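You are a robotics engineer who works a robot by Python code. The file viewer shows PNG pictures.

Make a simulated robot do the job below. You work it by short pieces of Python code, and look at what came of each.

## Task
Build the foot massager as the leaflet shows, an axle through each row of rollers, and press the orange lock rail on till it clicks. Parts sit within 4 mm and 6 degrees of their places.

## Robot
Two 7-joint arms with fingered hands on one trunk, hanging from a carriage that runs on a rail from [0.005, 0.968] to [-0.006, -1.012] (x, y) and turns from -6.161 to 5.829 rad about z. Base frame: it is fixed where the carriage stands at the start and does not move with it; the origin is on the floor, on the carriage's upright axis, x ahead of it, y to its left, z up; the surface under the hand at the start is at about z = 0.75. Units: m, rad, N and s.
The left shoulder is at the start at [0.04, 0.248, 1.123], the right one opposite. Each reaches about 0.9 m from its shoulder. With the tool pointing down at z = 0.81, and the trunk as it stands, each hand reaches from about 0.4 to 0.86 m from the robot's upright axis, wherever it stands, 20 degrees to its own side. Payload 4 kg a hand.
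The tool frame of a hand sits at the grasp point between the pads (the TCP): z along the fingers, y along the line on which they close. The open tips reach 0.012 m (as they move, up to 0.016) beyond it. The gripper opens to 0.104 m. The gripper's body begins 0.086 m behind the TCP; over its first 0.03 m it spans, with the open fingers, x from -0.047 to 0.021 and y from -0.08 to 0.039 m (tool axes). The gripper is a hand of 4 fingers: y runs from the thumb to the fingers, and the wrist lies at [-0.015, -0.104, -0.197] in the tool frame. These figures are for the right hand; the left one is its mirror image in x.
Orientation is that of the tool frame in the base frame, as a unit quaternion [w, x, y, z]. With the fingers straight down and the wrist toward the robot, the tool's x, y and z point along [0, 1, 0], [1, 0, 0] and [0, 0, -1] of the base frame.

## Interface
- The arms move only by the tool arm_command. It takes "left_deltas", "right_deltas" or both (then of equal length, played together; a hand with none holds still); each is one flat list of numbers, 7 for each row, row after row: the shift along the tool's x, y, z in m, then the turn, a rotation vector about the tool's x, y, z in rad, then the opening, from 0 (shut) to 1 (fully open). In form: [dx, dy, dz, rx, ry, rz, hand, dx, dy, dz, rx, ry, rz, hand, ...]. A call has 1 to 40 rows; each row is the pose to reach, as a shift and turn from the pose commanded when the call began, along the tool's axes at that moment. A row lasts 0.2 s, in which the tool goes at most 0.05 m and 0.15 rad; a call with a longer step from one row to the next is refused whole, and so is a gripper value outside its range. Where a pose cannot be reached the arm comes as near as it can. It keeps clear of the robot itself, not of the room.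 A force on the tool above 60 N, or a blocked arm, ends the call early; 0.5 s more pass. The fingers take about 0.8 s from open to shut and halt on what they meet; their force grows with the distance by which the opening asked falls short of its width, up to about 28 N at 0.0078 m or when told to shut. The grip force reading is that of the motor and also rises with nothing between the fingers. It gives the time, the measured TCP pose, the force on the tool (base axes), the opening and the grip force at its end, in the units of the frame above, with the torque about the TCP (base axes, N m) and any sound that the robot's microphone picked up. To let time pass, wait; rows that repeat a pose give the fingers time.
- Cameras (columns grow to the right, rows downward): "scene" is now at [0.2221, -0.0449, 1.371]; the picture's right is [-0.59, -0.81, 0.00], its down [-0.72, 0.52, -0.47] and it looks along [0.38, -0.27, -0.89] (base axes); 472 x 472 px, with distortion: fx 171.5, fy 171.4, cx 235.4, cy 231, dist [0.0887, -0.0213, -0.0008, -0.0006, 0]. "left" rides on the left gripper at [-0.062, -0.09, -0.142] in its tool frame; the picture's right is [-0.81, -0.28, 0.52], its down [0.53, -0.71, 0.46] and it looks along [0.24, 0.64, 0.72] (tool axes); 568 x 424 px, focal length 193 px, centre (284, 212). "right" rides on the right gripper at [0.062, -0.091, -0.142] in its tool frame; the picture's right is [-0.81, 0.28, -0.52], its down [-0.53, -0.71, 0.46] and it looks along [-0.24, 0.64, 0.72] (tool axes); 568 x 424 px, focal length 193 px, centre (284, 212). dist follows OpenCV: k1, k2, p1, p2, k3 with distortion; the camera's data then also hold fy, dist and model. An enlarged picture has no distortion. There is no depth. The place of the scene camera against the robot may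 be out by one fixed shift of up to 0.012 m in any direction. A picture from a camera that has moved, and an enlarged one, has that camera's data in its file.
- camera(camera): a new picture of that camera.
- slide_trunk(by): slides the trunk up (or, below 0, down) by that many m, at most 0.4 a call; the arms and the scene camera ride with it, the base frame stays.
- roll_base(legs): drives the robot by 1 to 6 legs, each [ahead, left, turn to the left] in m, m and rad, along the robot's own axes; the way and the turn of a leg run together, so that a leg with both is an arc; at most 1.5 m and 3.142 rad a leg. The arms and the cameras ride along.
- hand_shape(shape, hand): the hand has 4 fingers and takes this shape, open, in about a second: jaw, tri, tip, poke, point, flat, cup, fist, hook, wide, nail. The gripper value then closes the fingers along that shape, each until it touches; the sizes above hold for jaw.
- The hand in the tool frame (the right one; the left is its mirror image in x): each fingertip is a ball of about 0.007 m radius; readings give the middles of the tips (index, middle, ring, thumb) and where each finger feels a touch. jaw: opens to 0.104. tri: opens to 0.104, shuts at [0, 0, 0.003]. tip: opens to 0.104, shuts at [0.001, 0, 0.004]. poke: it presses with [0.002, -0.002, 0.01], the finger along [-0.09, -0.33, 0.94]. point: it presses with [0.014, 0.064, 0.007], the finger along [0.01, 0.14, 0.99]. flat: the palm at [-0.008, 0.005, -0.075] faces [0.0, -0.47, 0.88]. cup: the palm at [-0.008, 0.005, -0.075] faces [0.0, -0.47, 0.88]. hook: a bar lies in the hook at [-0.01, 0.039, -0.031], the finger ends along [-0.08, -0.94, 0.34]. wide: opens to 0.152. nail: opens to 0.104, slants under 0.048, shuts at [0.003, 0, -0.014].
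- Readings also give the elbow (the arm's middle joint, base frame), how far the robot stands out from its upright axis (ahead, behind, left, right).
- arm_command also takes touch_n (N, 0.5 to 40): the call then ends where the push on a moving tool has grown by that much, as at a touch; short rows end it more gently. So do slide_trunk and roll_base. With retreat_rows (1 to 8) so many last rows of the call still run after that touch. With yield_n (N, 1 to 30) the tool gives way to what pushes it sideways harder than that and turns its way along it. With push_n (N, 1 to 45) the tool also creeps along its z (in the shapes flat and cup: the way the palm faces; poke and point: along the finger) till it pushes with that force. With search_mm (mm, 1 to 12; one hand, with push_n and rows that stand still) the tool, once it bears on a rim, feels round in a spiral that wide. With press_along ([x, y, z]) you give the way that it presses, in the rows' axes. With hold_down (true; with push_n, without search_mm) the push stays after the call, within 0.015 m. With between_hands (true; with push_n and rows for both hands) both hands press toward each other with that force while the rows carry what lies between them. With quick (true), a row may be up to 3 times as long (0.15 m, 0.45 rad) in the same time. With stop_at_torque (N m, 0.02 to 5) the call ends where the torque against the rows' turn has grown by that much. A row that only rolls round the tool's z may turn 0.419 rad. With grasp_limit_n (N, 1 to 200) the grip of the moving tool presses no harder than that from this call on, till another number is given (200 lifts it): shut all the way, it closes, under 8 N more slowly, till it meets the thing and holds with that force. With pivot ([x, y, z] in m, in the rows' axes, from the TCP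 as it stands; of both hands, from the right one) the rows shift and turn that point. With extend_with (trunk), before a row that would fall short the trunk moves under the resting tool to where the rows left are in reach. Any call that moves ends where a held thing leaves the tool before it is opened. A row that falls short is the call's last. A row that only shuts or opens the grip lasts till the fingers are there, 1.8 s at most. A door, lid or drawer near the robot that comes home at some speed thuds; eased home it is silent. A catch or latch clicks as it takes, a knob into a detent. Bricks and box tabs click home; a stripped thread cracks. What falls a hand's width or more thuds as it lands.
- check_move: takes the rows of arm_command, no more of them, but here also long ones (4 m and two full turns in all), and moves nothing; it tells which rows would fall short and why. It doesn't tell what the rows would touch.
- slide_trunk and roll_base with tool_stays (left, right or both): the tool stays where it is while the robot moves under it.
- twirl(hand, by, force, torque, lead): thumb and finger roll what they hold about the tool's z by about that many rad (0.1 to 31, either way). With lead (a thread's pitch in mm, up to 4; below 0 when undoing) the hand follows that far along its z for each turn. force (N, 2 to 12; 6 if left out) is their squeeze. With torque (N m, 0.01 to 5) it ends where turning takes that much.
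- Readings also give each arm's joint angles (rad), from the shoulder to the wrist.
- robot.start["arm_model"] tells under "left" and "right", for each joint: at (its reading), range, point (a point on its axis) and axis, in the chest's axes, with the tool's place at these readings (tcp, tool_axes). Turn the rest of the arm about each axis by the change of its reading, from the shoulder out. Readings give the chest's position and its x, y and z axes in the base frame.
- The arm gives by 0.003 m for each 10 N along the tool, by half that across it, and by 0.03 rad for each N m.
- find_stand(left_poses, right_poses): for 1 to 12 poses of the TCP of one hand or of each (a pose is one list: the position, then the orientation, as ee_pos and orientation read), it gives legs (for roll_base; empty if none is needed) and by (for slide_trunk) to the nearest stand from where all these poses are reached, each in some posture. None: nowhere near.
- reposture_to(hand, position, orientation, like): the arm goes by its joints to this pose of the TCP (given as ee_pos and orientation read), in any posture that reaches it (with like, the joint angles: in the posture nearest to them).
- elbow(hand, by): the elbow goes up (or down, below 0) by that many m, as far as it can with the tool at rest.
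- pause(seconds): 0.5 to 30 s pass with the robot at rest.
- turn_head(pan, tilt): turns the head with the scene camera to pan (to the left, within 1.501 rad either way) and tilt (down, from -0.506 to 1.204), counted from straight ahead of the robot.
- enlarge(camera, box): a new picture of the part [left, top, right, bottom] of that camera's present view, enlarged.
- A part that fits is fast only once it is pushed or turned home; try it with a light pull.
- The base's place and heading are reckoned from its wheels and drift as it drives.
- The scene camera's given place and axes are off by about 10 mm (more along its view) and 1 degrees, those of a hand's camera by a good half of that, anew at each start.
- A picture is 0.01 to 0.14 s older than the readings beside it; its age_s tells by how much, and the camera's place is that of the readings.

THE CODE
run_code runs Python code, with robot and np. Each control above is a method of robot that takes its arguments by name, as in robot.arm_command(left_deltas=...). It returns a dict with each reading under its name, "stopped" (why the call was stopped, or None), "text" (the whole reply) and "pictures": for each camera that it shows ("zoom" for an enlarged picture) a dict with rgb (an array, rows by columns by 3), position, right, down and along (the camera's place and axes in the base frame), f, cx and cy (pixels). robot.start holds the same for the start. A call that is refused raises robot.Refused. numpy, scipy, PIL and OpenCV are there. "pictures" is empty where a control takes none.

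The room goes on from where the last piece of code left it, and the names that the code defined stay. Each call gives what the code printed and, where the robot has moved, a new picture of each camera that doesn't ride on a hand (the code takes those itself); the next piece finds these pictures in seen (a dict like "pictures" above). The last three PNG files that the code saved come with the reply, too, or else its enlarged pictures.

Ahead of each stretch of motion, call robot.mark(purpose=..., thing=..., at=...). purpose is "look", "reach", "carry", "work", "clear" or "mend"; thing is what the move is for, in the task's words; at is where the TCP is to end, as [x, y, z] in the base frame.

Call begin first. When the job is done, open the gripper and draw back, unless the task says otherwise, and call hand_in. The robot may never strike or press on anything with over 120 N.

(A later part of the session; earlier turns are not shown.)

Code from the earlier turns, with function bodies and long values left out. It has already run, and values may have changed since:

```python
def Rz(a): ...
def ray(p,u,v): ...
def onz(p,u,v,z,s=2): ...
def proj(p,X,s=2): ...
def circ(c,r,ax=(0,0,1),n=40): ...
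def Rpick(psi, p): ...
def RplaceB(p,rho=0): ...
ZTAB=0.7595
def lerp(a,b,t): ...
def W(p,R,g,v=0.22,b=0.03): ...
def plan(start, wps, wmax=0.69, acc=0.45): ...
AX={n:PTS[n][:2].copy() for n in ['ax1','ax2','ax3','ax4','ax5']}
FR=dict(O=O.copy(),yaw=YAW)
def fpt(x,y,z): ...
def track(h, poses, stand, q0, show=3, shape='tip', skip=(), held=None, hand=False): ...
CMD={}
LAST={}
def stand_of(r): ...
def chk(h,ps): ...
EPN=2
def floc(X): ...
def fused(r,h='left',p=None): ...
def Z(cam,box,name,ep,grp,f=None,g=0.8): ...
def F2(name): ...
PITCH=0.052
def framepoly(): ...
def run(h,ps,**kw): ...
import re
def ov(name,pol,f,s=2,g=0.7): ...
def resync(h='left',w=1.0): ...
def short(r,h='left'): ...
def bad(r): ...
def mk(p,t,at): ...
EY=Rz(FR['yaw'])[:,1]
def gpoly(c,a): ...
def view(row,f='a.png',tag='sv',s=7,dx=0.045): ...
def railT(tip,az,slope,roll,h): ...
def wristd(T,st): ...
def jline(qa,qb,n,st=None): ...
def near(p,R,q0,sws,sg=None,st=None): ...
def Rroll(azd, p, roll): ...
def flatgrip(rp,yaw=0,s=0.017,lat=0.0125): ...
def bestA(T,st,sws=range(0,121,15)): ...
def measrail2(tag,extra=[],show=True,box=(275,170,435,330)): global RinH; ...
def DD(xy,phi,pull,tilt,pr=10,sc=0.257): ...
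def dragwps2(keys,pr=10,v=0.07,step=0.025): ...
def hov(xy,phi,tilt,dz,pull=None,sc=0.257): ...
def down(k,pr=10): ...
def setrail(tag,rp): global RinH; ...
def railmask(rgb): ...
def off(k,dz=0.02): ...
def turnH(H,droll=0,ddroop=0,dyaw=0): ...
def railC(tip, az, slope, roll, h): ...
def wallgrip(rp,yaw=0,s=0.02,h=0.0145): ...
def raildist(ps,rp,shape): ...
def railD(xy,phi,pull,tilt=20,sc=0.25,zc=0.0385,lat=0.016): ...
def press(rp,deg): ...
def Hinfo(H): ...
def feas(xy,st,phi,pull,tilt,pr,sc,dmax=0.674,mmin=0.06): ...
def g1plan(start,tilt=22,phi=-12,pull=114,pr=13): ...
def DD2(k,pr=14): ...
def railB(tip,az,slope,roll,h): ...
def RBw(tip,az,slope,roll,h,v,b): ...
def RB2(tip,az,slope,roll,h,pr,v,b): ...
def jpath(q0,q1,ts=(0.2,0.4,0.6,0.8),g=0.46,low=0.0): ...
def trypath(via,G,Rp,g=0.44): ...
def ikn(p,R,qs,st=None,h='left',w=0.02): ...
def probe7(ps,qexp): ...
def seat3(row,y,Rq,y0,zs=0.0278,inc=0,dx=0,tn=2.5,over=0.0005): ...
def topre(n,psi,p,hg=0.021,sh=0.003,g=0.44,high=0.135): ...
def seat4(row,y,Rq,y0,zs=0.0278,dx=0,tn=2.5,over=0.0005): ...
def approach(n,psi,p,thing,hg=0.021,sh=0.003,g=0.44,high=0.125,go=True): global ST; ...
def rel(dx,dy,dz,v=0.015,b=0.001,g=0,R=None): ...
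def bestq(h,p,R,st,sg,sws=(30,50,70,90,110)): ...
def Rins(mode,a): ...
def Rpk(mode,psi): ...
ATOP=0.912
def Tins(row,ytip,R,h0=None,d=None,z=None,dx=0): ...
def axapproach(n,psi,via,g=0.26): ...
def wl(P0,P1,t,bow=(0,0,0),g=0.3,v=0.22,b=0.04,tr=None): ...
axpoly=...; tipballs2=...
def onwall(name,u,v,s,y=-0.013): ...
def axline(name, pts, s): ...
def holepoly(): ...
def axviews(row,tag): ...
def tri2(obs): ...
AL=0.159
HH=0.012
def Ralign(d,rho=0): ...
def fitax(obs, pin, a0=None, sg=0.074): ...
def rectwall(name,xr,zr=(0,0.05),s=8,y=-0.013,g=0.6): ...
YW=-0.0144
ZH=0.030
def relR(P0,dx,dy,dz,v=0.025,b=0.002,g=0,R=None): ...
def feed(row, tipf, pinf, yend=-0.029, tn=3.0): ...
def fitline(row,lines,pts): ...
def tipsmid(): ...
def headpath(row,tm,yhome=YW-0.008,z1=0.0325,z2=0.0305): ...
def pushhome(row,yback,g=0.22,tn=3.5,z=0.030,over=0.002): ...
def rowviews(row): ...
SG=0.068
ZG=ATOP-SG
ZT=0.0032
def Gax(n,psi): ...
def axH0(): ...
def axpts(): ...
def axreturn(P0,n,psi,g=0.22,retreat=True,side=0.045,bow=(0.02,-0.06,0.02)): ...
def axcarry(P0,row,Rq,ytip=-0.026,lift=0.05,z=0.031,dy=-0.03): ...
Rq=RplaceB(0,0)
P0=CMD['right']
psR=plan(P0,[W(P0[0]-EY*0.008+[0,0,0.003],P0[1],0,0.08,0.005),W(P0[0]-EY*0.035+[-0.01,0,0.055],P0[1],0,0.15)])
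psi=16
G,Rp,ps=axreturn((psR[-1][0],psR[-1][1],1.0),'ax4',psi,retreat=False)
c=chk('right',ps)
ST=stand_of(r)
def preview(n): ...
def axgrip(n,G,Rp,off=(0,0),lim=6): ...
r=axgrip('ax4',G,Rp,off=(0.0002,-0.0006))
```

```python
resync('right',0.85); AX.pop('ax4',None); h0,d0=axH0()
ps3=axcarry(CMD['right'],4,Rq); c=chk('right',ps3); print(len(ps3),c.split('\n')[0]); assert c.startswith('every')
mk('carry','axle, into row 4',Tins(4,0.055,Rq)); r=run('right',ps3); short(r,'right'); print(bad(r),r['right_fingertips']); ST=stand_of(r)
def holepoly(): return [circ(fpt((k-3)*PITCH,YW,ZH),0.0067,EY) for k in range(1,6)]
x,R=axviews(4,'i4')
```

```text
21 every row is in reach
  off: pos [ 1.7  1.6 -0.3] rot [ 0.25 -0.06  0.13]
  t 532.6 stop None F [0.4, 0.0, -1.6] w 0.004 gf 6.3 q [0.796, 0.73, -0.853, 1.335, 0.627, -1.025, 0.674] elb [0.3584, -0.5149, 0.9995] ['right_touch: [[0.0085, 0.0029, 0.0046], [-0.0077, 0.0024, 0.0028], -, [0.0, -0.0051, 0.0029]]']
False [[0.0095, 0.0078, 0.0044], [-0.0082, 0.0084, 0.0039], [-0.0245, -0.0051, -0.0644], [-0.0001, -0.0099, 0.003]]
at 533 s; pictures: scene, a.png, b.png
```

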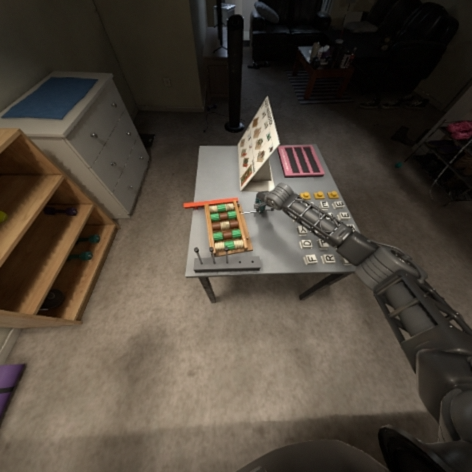

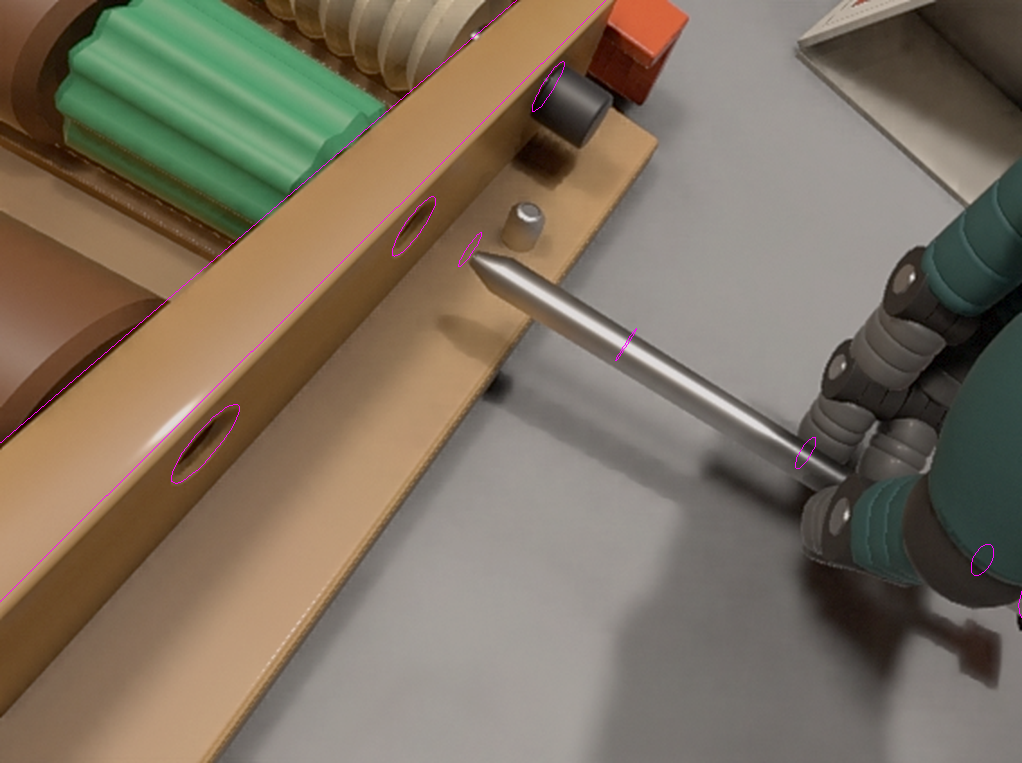

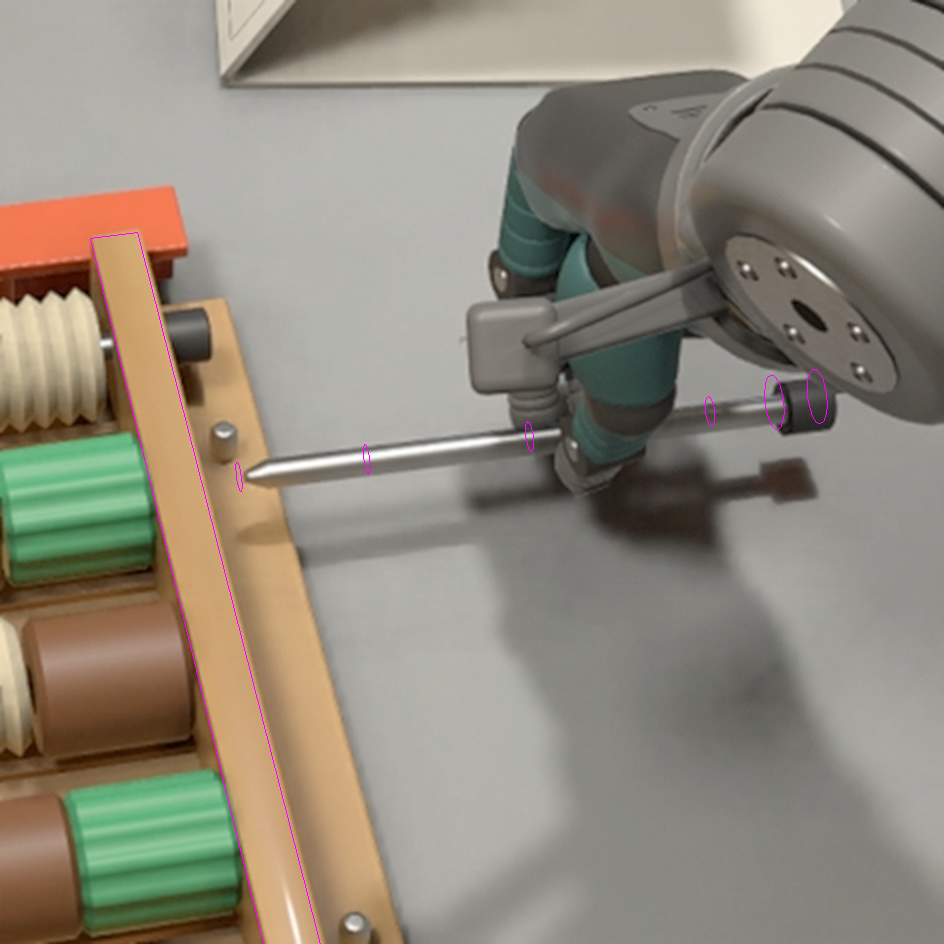

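```python
def measax(tag,tipS,tipR,headS):
    x,R,_=fused(LAST['r'],'right',robot.camera(camera='right')['pictures']['right']); pin=x+R@np.array([0,-0.001,0.0034])
    obs=[('s'+tag,AL,*tipS,2),('r'+tag,AL,*tipR,1.8)]+([('s'+tag,0,*headS,2)] if headS else [])
    print('tri',floc(tri2([('s'+tag,*tipS,2),('r'+tag,*tipR,1.8)])),'pin',floc(pin)); h,a=fitax(obs,pin,sg=0.069); sg=(pin-h)@a
    return floc(h+a*AL),floc(h+a*sg),sg
tipf,pinf,sg=measax('i4',(246,476),(474,256),(829,404)); print(tipf,pinf,sg)
```

```text
tri [ 0.0517 -0.0263  0.033 ] pin [ 0.053  -0.1159  0.0305]
yaw -0.8 pitch 0.2 sg 0.0695 off [-1.7  0.9] sd [0.5 0.6] res [-0.   0.4  0.6 -0.1 -0.4 -0. ]
tip [ 0.0526 -0.0265  0.0316]
[ 0.0526 -0.0265  0.0316] [ 0.0514 -0.1159  0.0313] 0.069558858338883
at 533 s; pictures: none, as the robot has not moved
```

```python
def feed2(row,tipf,pinf,yend=-0.0375,tn=3.0):
    P0=CMD['right']; hx=(row-3)*PITCH+0.0002; tipf=np.array(tipf); pinf=np.array(pinf)
    d1=np.array([hx-tipf[0],YW-0.003-tipf[1],ZH-0.0003-tipf[2]]); lev=np.array([hx-pinf[0],0,ZH+0.0002-pinf[2]])
    d2=d1+[0,0.012,0]; d4=lev.copy(); d4[1]=d2[1]+0.02; d5=lev.copy(); d5[1]=yend-pinf[1]
    ps=plan(P0,[relR(P0,d1[0],d1[1]-0.002,d1[2],0.025,0.001)]+[relR(P0,*d) for d in (d2,d4,d5)],acc=0.2); c=chk('right',ps); assert c.startswith('every'),c
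    mk('work','axle, pushed through row %d'%row,ps[-1][0])
    r=run('right',ps,touch_n=tn); short(r,'right'); x,R,_=fused(r,'right'); print('moved',np.round(floc(x)-floc(P0[0]),4),'of',np.round(d5,4),len(ps)); return r
r=feed2(4,[0.0523,-0.0265,0.032],pinf); x,R=axviews(4,'j4')
```

```text
off: pos [0.1 2.2 0.6] rot [ 0.25 -0.06  0.13]
  t 536.2 stop None F [-0.5, -1.3, 0.2] w 0.004 gf 5.7 q [0.846, 0.585, -0.911, 1.306, 0.52, -1.093, 0.78] elb [0.3738, -0.4707, 0.9939] ['right_touch: [[0.0079, 0.0019, 0.0038], [-0.0089, 0.0028, 0.0027], -, [0.0, -0.0053, 0.0035]]']
moved [ 0.0013  0.0806 -0.0005] of [ 0.0008  0.0784 -0.0011] 16
at 536 s; pictures: scene, a.png, b.png
```

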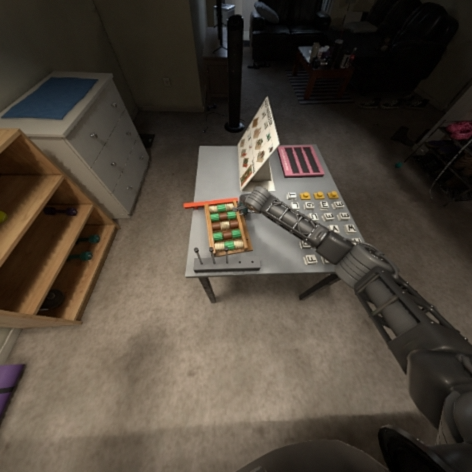

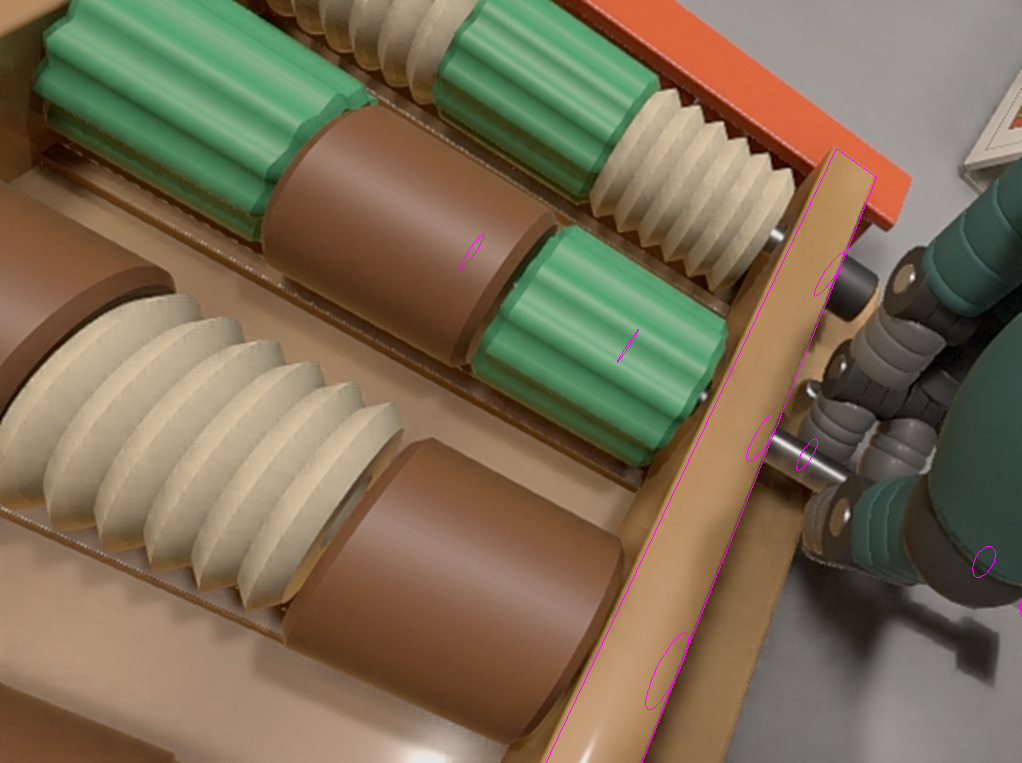

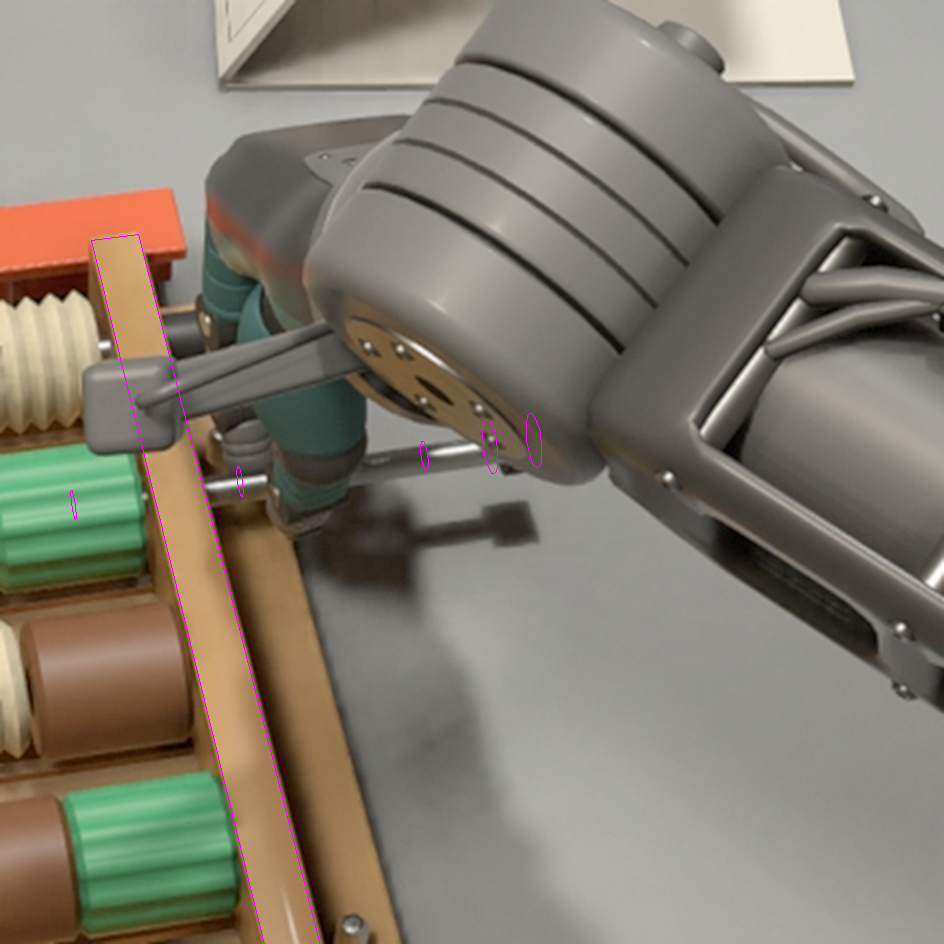

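```python
IB=np.array([0.0092,0.0052,0.0043])
def ballpos(): x,R,_=fused(LAST['r'],'right',robot.camera(camera='right')['pictures']['right']); return floc(x+R@IB)
def pushtri(row,yhead,g=0.235,tn=3.5,z=0.0295,over=0.0025):
    tm=ballpos(); P0=CMD['right']; hx=(row-3)*PITCH; yb=yhead-0.0065-0.0045
    def w(y,v,g,b=0.002,dx=0): return relR(P0,hx-tm[0]+dx,y-tm[1],z-tm[2],v,b,g)
    ps=[(P0[0],P0[1],0.17)]+plan((P0[0],P0[1],0.17),[w(tm[1]-0.03,0.12,g,0.01,0.0055),w(yb,0.12,g,0,0.0055)],acc=0.35); a=w(yb,0.1,0.0); ps+=[(a['p'],a['R'],0.0)]
    ps2=plan(ps[-1],[w(YW-HH-0.0065+over,0.025,0)],acc=0.2); c=chk('right',ps+ps2); assert c.startswith('every'),c
    mk('reach','axle head',ps[-1][0]); r=run('right',ps,grasp_limit_n=6); short(r,'right'); print('ball',ballpos())
    assert r['right_width']<0.003 and not bad(r)
    mk('work','axle, pushed home in row %d'%row,ps2[-1][0]); r=run('right',ps2,touch_n=tn); short(r,'right'); print('ball',ballpos()); return r
r=pushtri(4,-0.1055); rowviews(4)
```

```text
off: pos [-0.3  1.7 -0.2] rot [ 0.17 -0.15  0.22]
  t 538.7 stop None F [-0.1, 0.0, -0.2] w 0.0076 gf 0.2 q [0.768, 0.764, -0.84, 1.372, 0.634, -1.019, 0.674] elb [0.3534, -0.5298, 1.0049] []
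ball [ 0.0514 -0.1171  0.0287]
Traceback (most recent call last):
  File "code282", line 11, in <module>
    r=pushtri(4,-0.1055); rowviews(4)
  File "code282", line 9, in pushtri
    assert r['right_width']<0.003 and not bad(r)
           ^^^^^^^^^^^^^^^^^^^^^^^^^^^^^^^^^^^^^
AssertionError
at 539 s; pictures: scene
```

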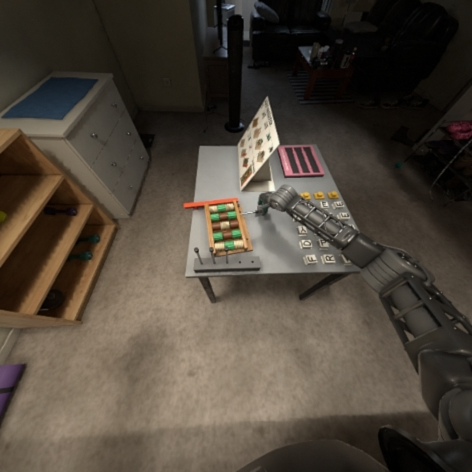

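```python
Z('right',[200,180,310,300],'rm',EPN,'rm'); ov('rm',axpoly(fpt(0.052,-0.1055,ZH),EY)+framepoly()+tipballs2('rm'),'a.png',1.6)
uv=proj(robot.camera(camera='scene')['pictures']['scene'],fpt(0.052,-0.07,0.025),1)[0]; Z('scene',[uv[0]-17,uv[1]-17,uv[0]+17,uv[1]+17],'sm',EPN,'sm'); ov('sm',axpoly(fpt(0.052,-0.1055,ZH),EY)+framepoly(),'b.png',2)
```

```text
at 539 s; pictures: a.png, b.png
```

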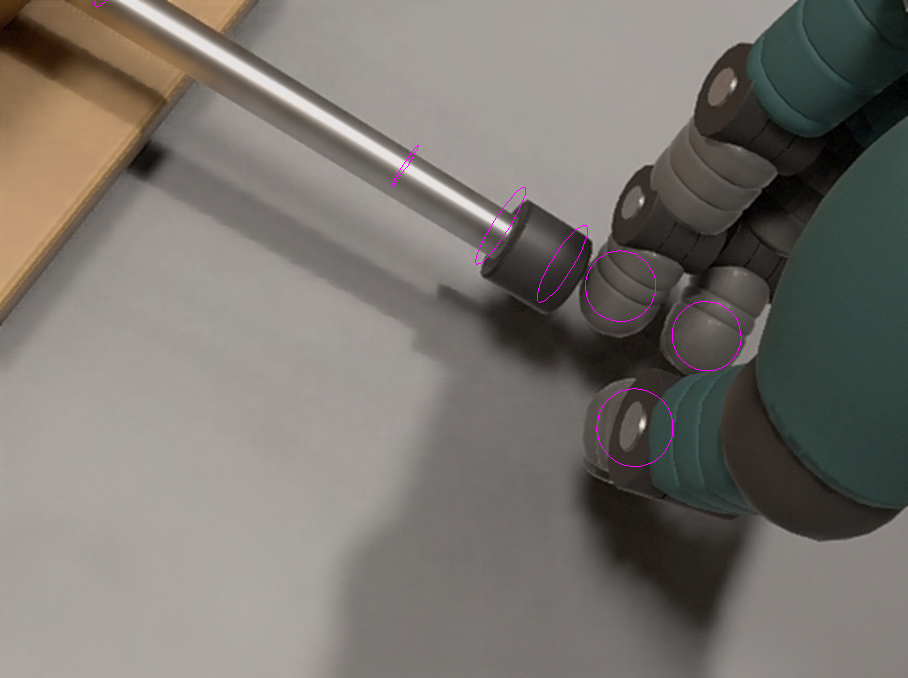

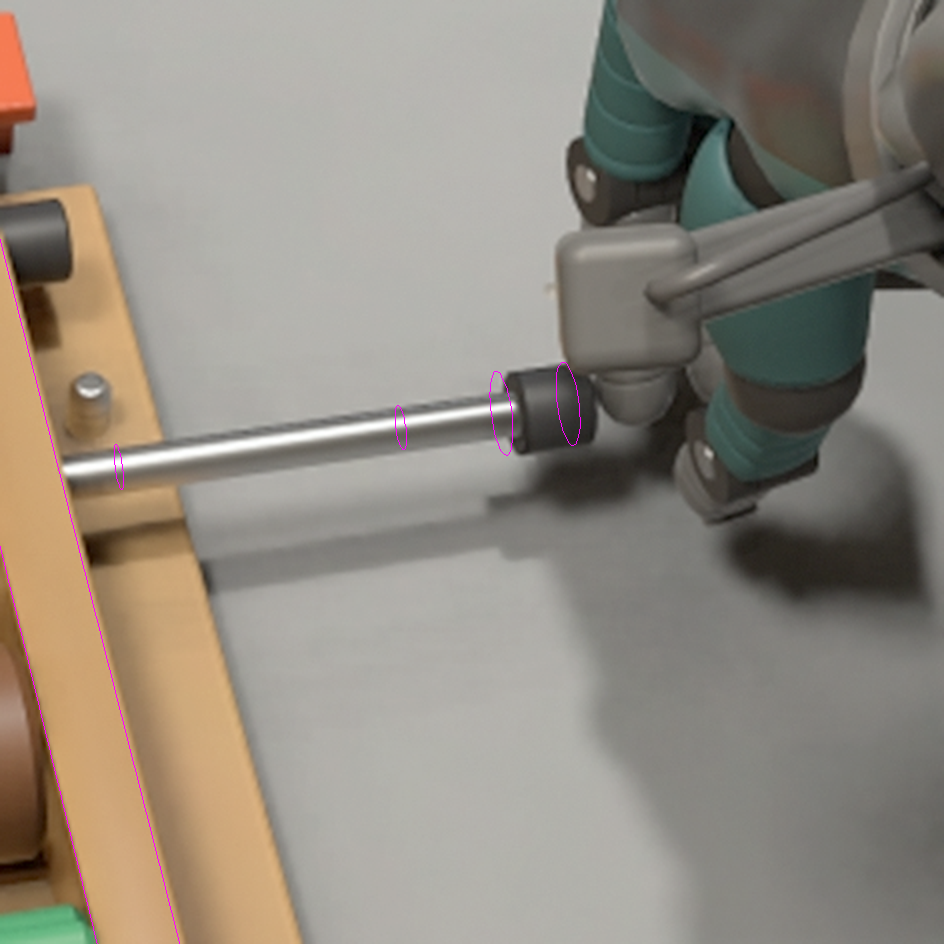

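```python
def push2(row,tn=3.5,z=0.0295,over=0.0025):
    tm=ballpos(); P0=CMD['right']; hx=(row-3)*PITCH
    ps2=plan(P0,[relR(P0,hx-tm[0],0.003,z-tm[2],0.025,0.001),relR(P0,hx-tm[0],YW-HH-0.0065+over-tm[1],z-tm[2],0.025)],acc=0.2); c=chk('right',ps2); assert c.startswith('every'),c
    mk('work','axle, pushed home in row %d'%row,ps2[-1][0]); r=run('right',ps2,touch_n=tn); short(r,'right'); print('ball',ballpos()); return r
r=push2(4); rowviews(4)
```

```text
off: pos [ 0.6 -1.   0.9] rot [ 0.25 -0.06  0.13]
  t 542.8 stop None F [-0.1, -1.6, -0.1] w 0.0 gf 6.2 q [0.827, 0.602, -0.897, 1.339, 0.515, -1.105, 0.785] elb [0.3731, -0.4763, 0.9914] []
ball [ 0.0522 -0.0324  0.0304]
at 544 s; pictures: scene, a.png, b.png
```

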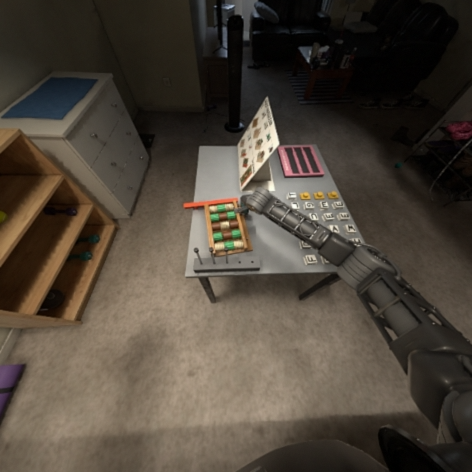

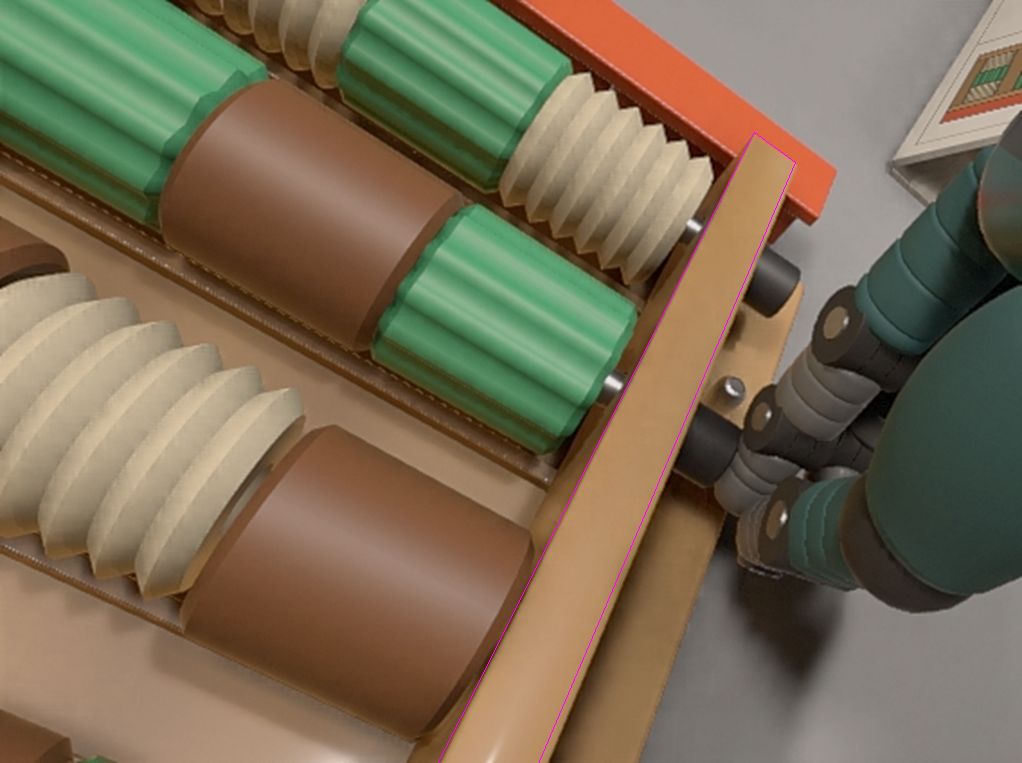

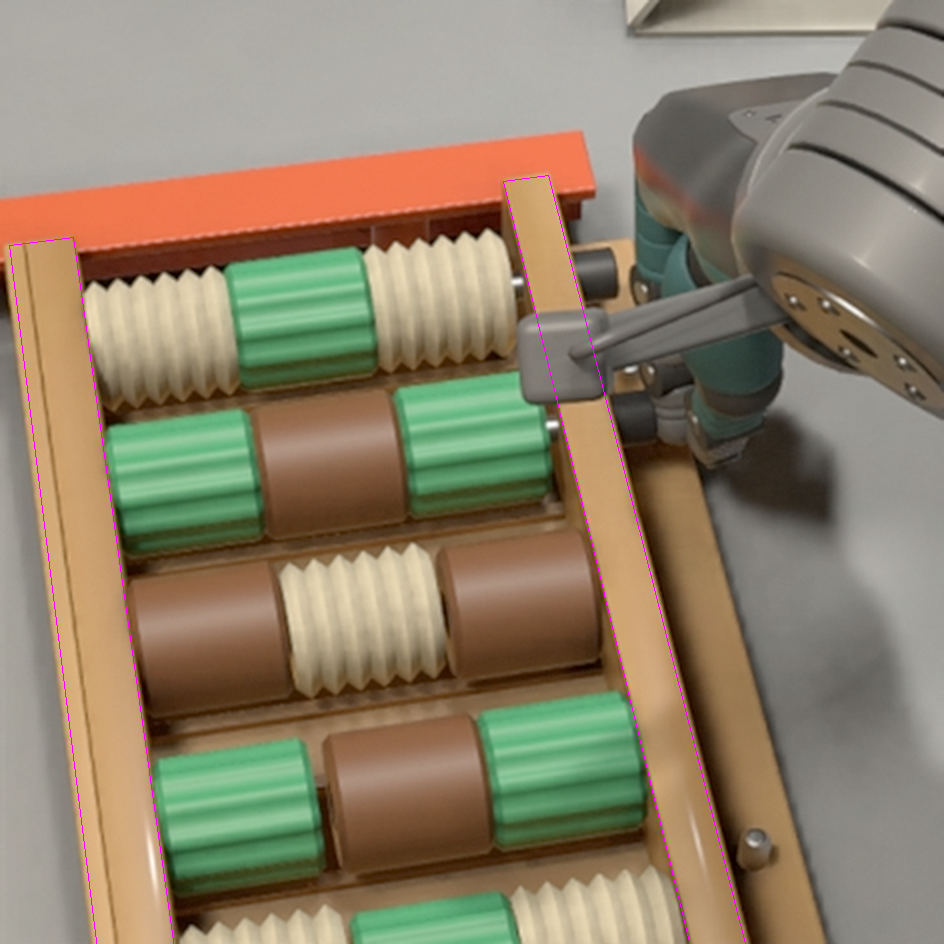

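```python
def goaxle(n,psi,row,bow=(0.02,-0.06,0.02),go=True):
    global ST
    G,Rp,ps=axreturn(CMD['right'],n,psi,retreat=True,bow=bow); ps2=plan(ps[-1],[W(G,Rp,0.15,0.06)]); ps3=axcarry((G,Rp,0),row,Rq)
    c=chk('right',ps+[ps2[-1]]+ps3[1::2]); print(len(ps),len(ps3),c.split('\n')[0][:220])
    q,s=track('right',ps,ST,LAST['r']['right_joint angles'],hand=True,show=6,shape='tri'); print(np.round(q,2),s)
    q,s=track('right',ps2+ps3[:4],ST,q,hand=True,show=4,shape='tri',skip=[n]); print(np.round(q,2),s)
    q,s=track('right',ps3[4:]+[(Tins(row,0.06,Rq),Rq,0.2)],ST,q,hand=True,show=8,shape='tri',skip=[n,'table','base','wallR','%dR'%row,'%dM'%row],held=axpts()); print(np.round(q,2),s)
    if go and c.startswith('every'):
        mk('reach','axle',G); r=run('right',ps); short(r,'right'); print(bad(r)); ST=stand_of(r); preview(n)
    return G,Rp
G,Rp=goaxle('ax3',12,3,go=False)
```

```text
19 21 every row is in reach
[ 0.27  0.94 -1.24  2.17 -1.3  -0.7   0.35] n=19 bad [] marg [1.4 1.  1.3 0.3 1.6 0.9 2.2] sw -120..-104 | tipF/ax3 16@17 tipT/ax3 20@18 tipF/wallR 25@0 fing/wallR 25@0 fing/ax3 26@15 tipF/base 26@0
[ 0.29  0.96 -1.08  2.25 -0.97 -0.69  0.22] n=7 bad [] marg [1.4 1.3 1.4 0.3 1.6 1.3 2.6] sw -116..-116 | tipF/ax2 19@2 fing/ax2 20@2 fing/stand 35@2 tipF/stand 38@1
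[ 0.73  0.66 -0.88  1.54  0.46 -1.19  0.88] n=18 bad [] marg [1.4 1.1 1.5 0.2 2.  0.8 2.1] sw -120..-116 | held/stand 13@0 fing/4R 19@17 held/3L 21@17 tipF/4R 22@17 thumb/2R 27@17 held/4R 28@17 held/4M 28@17 held/2R 28@17
at 546 s; pictures: scene
```

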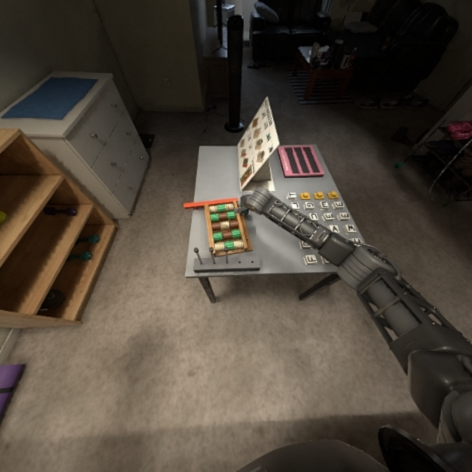

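```python
G,Rp=goaxle('ax3',14,3)
```

```text
19 21 every row is in reach
[ 0.21  0.95 -1.17  2.17 -1.34 -0.63  0.38] n=19 bad [] marg [1.3 1.  1.4 0.3 1.5 0.9 2.2] sw -120..-104 | tipF/ax3 17@17 tipT/ax3 20@18 tipF/wallR 25@0 fing/wallR 25@0 tipF/base 26@0 fing/ax3 27@15
[ 0.25  0.96 -1.03  2.25 -0.98 -0.63  0.23] n=7 bad [] marg [1.4 1.3 1.4 0.3 1.5 1.4 2.6] sw -116..-116 | tipF/ax2 20@2 fing/ax2 21@2 fing/stand 35@2 tipF/stand 38@1
[ 0.73  0.66 -0.88  1.54  0.46 -1.19  0.88] n=18 bad [] marg [1.4 1.1 1.6 0.2 2.  0.8 2.1] sw -120..-116 | held/stand 13@0 fing/4R 19@17 held/3L 21@17 tipF/4R 22@17 thumb/2R 27@17 held/4R 28@17 held/4M 28@17 held/2R 28@17
  off: pos [ 0.8 -0.2  1.7] rot [ 0.14  0.18 -0.19]
  t 552.0 stop None F [0.4, -0.7, -0.6] w 0.021 gf 0.1 q [0.318, 0.974, -1.286, 2.169, -1.33, -0.689, 0.412] elb [0.2571, -0.607, 0.9716] []
False
at 552 s; pictures: scene, a.png, b.png
```

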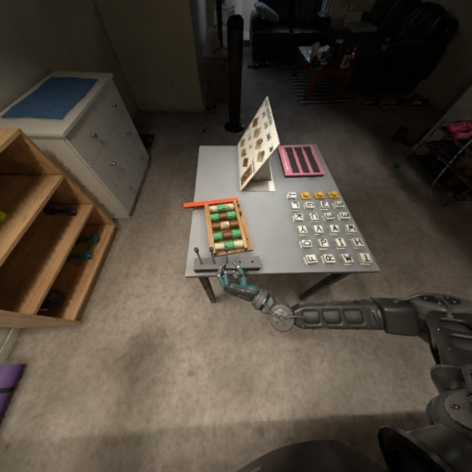

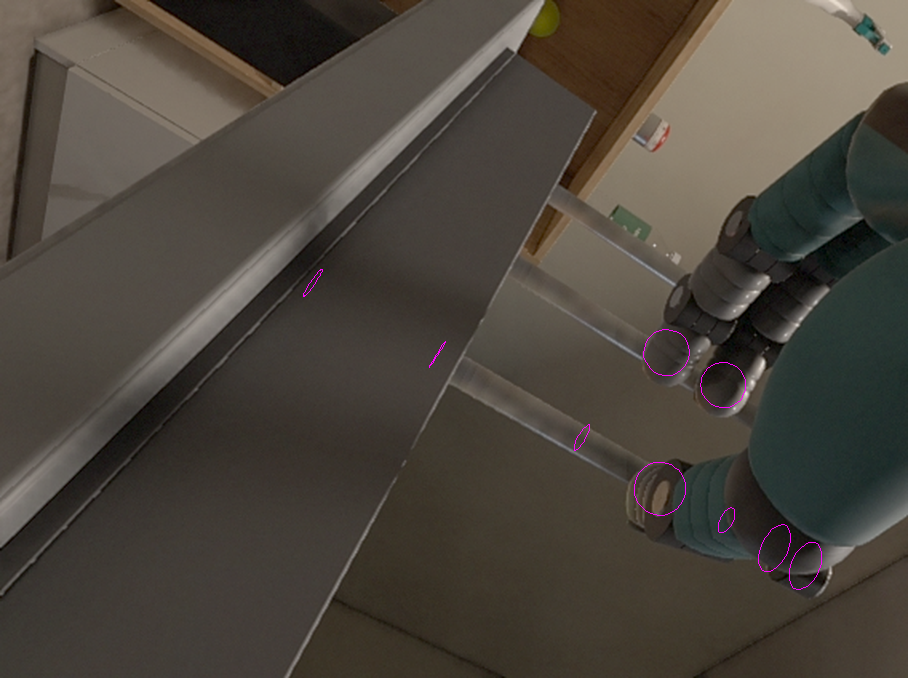

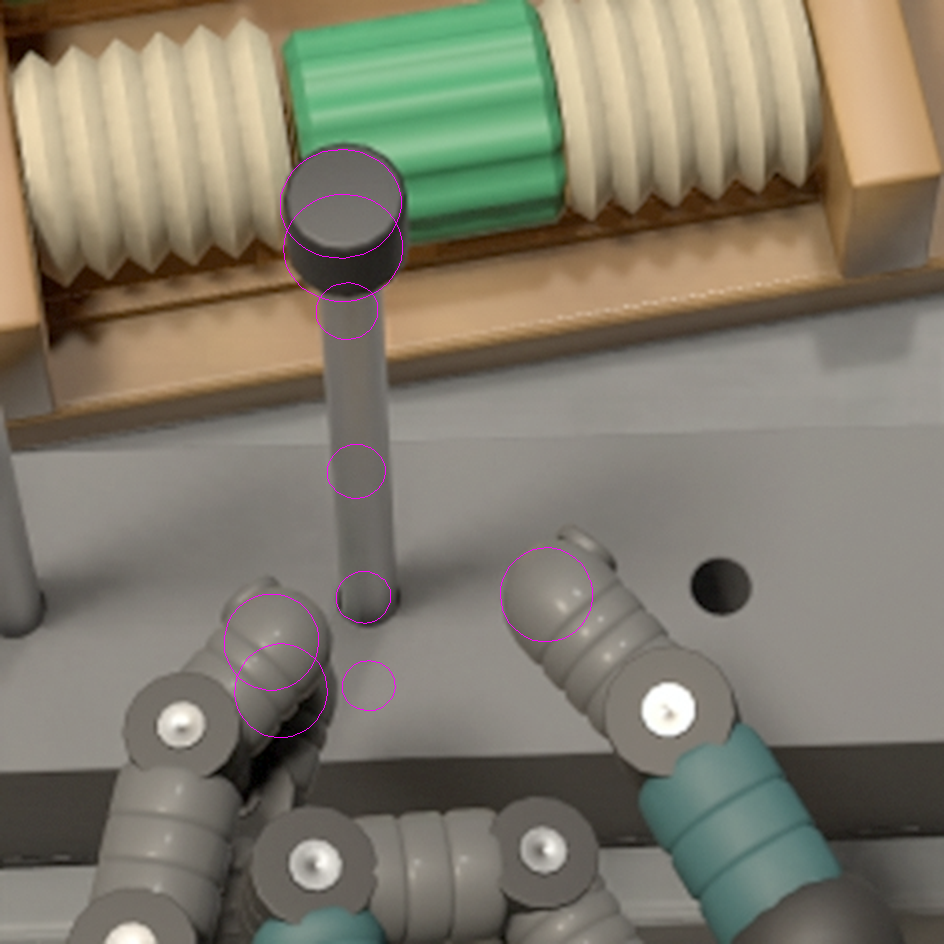

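```python
def touches(r):
    l=[l for l in r['text'].split('\n') if l.startswith('right_touch')]
    return [np.array(eval(t)) for t in re.findall(r'\[[-0-9., e]+\]',l[0])] if l else []
def gripok(r):
    T=touches(r); F=np.array(r['right_fingertips'])[[0,1,3]]
    if len(T)!=3: return False
    dz=np.array([t[2] for t in T]); m_=0.25*(dz[0]+dz[1])+0.5*dz[2]; print('shaft z in grip %.4f'%m_); return 0.0024<m_<0.0040 and r['right_width']>0.0025
def carry(n,row,tag):
    global ST
    resync('right',0.85); AX.pop(n,None)
    ps3=axcarry(CMD['right'],row,Rq); c=chk('right',ps3); print(len(ps3),c.split('\n')[0]); assert c.startswith('every')
    mk('carry','axle, into row %d'%row,Tins(row,0.055,Rq)); r=run('right',ps3); short(r,'right'); print(bad(r)); ST=stand_of(r); axviews(row,tag); return r
r=axgrip('ax3',G,Rp,off=(0.0003,-0.0006))
if gripok(r): r=carry('ax3',3,'i3')
else: preview('ax3')
```

```text
off: pos [0.5 0.4 0.6] rot [ 0.22  0.19 -0.11]
left over (tool) [ 0.6  1.1 -0.2]
  off: pos [1.2 0.2 0.6] rot [ 0.21  0.27 -0.1 ]
  t 554.0 stop None F [-0.3, 0.2, -0.3] w 0.0033 gf 6.2 q [0.358, 0.944, -1.257, 2.105, -1.302, -0.635, 0.438] elb [0.2671, -0.5939, 0.9684] ['right_touch: [[0.0096, 0.0016, 0.0035], [-0.0078, 0.0017, 0.0024], -, [-0.0001, -0.0055, 0.0027]]']
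[[0.0091, 0.0083, 0.005], [-0.0088, 0.008, 0.0043], [-0.0254, -0.0073, -0.0556], [0.0003, -0.0121, 0.0031]]
shaft z in grip 0.0028
21 every row is in reach
  off: pos [-0.5  0.8 -0.5] rot [ 0.25 -0.06  0.06]
  t 558.7 stop None F [-0.5, 0.3, -0.3] w 0.0005 gf 5.8 q [0.609, 0.806, -0.726, 1.585, 0.548, -1.108, 0.744] elb [0.3298, -0.548, 0.9847] ['right_touch: [[0.0091, 0.0029, 0.0026], [-0.0078, 0.0017, 0.0025], -, [0.0003, -0.0044, 0.0019]]']
False
at 559 s; pictures: scene, a.png, b.png
```

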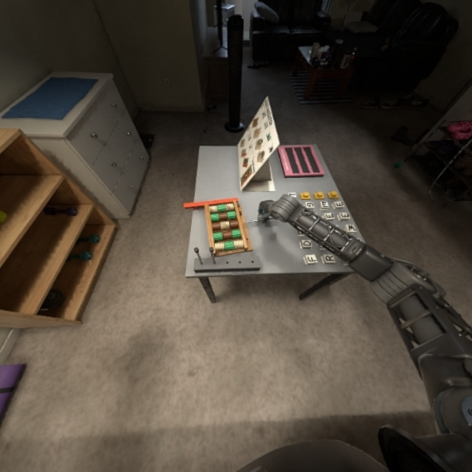

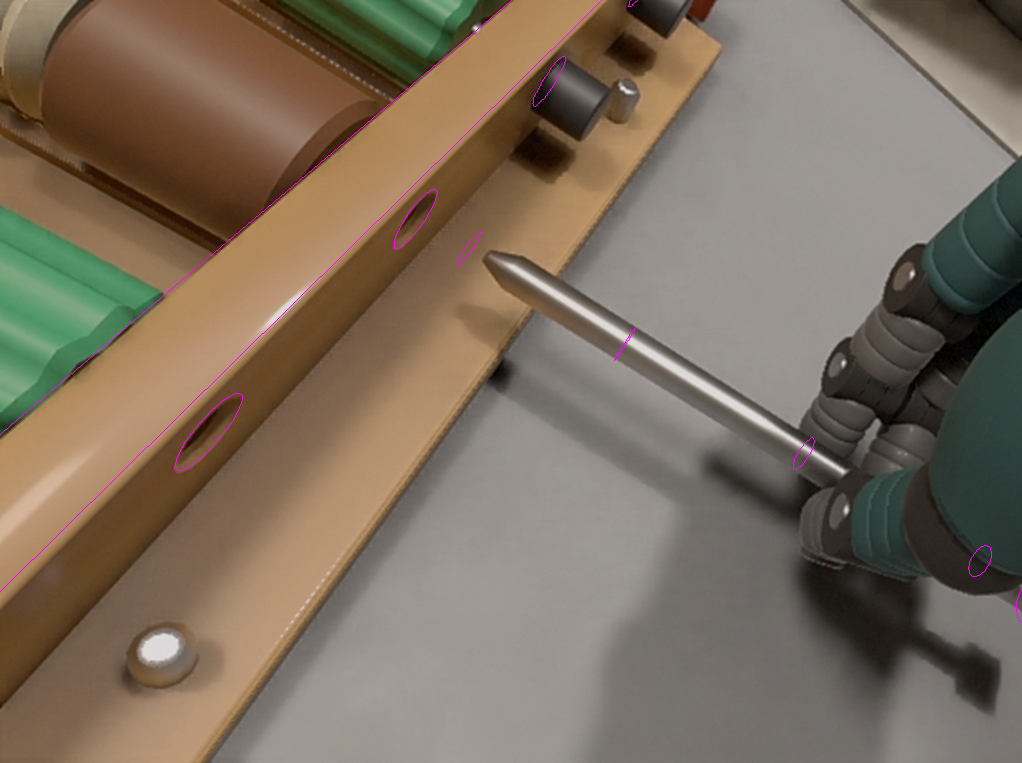

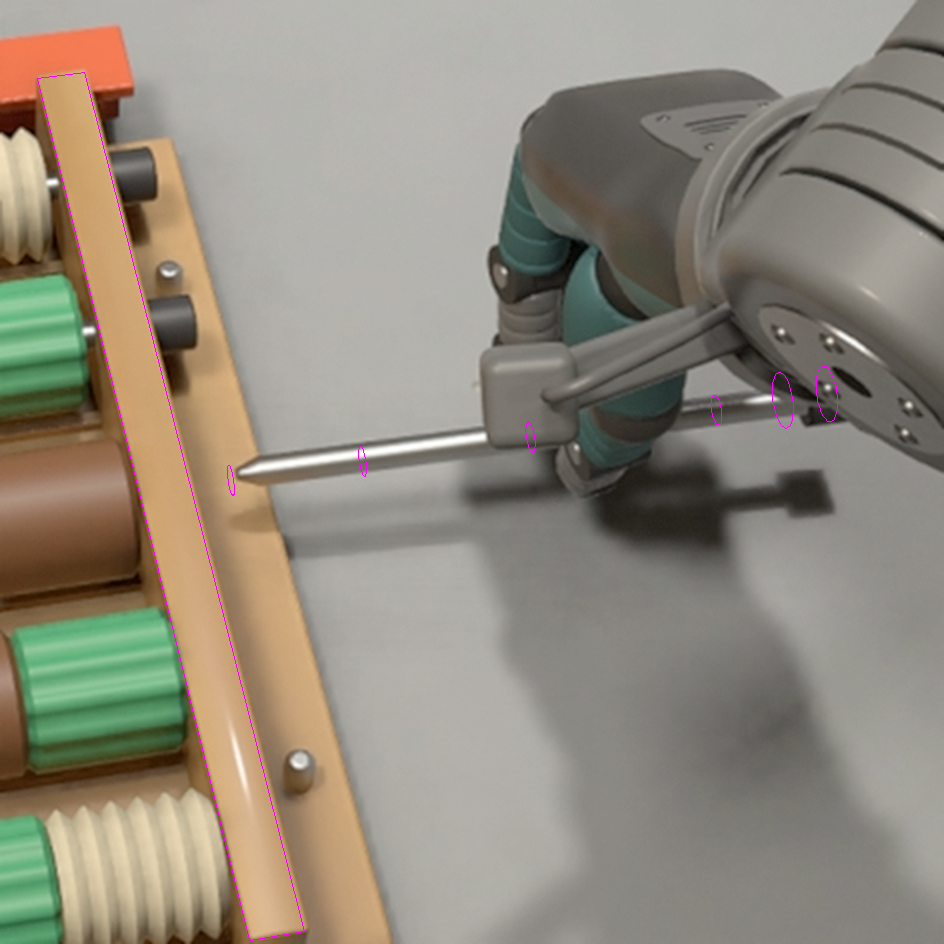

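```python
def measax(tag,tipS,tipR,headS=None,zsh=0.0034):
    x,R,_=fused(LAST['r'],'right',robot.camera(camera='right')['pictures']['right']); pin=x+R@np.array([0,-0.002,zsh])
    obs=[('s'+tag,AL,*tipS,2),('r'+tag,AL,*tipR,1.8)]+([('s'+tag,0,*headS,2)] if headS else [])
    print('tri',floc(tri2([('s'+tag,*tipS,2),('r'+tag,*tipR,1.8)])),'pin',floc(pin)); h,a=fitax(obs,pin,sg=0.069); sg=(pin-h)@a
    ov('r'+tag,axpoly(h,a)+holepoly()+framepoly(),'a.png',1.8,g=0.7); ov('s'+tag,axpoly(h,a)+framepoly(),'b.png',2,g=0.7)
    return floc(h+a*AL),floc(h+a*sg),sg
tipf,pinf,sg=measax('i3',(236,474),(488,257),None,0.0016); print(tipf,pinf,sg)
```

```text
tri [ 0.0043 -0.028   0.0262] pin [-0.0019 -0.1164  0.0323]
yaw -4.0 pitch -3.9 sg 0.0702 off [-0.  0.] sd [0.9 1.1] res [ 0.1  0.5  0.2 -0.4]
tip [ 0.0042 -0.028   0.0262]
[ 0.0042 -0.028   0.0262] [-0.0019 -0.1164  0.0323] 0.07015148507864032
at 559 s; pictures: a.png, b.png
```

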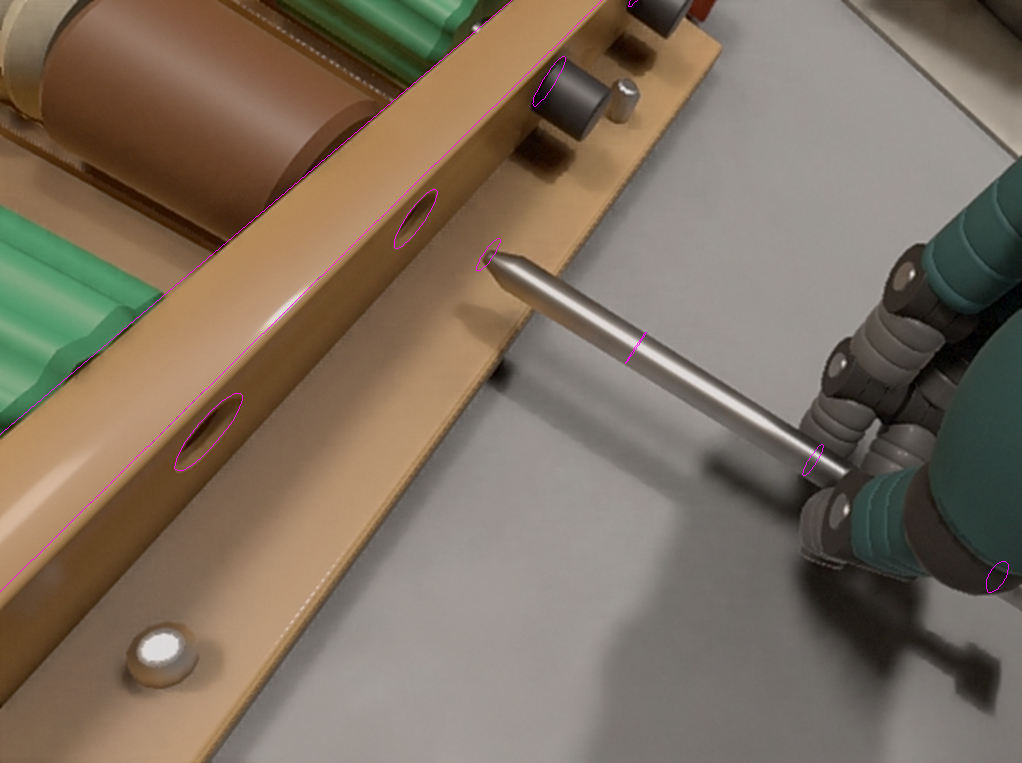

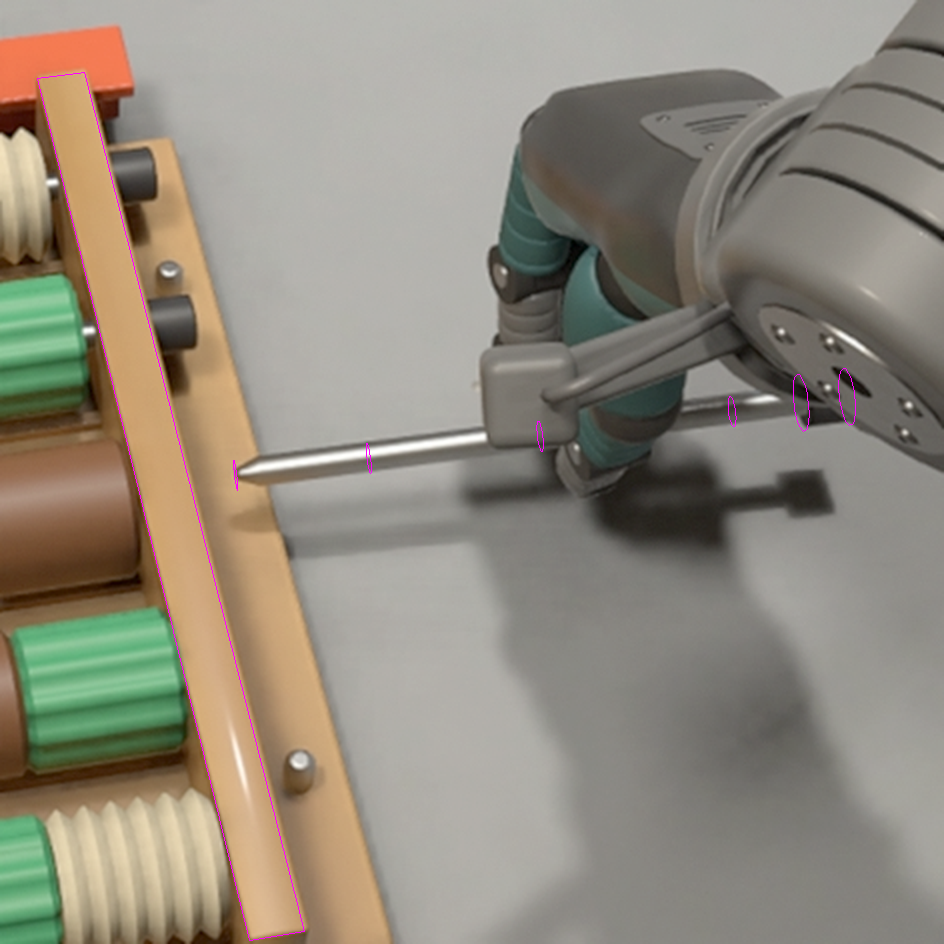

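```python
t4=fpt(0.0523,-0.0265,0.0320); s4=onz(F2('ri4'),437,322,ZTAB+0.010,1.8); LD=(t4-s4)/(t4-s4)[2]; print('light dir (frame)',Rz(FR['yaw']).T@LD)
s3=onz(F2('ri3'),457,310,ZTAB+0.010,1.8)
def tri3(obs,sh):
    A=np.zeros((3,3));b=np.zeros(3)
    for o,d in [ray(F2(n),u/s,v/s) for n,u,v,s in obs]+[(sh,LD)]:
        d=d/np.linalg.norm(d); M=np.eye(3)-np.outer(d,d); A+=M;b+=M@o
    return np.linalg.solve(A,b)
print('hand+shadow',floc(tri3([('ri3',488,257,1.8)],s3)),'all',floc(tri3([('ri3',488,257,1.8),('si3',236,474,2)],s3)))
h4=onz(F2('si4'),789,481,ZTAB,2); h3=onz(F2('si3'),806,494,ZTAB,2); print('head shadows',floc(h4),floc(h3),'tip shadows',floc(s4),floc(s3))
```

```text
light dir (frame) [ 0.1921 -0.0689  1.    ]
hand+shadow [ 0.0027 -0.0284  0.0278] all [ 0.0029 -0.0281  0.028 ]
head shadows [ 0.0495 -0.1808  0.    ] [-0.0104 -0.1821  0.    ] tip shadows [ 0.0481 -0.025   0.01  ] [-0.0007 -0.0273  0.01  ]
at 559 s; pictures: none, as the robot has not moved
```

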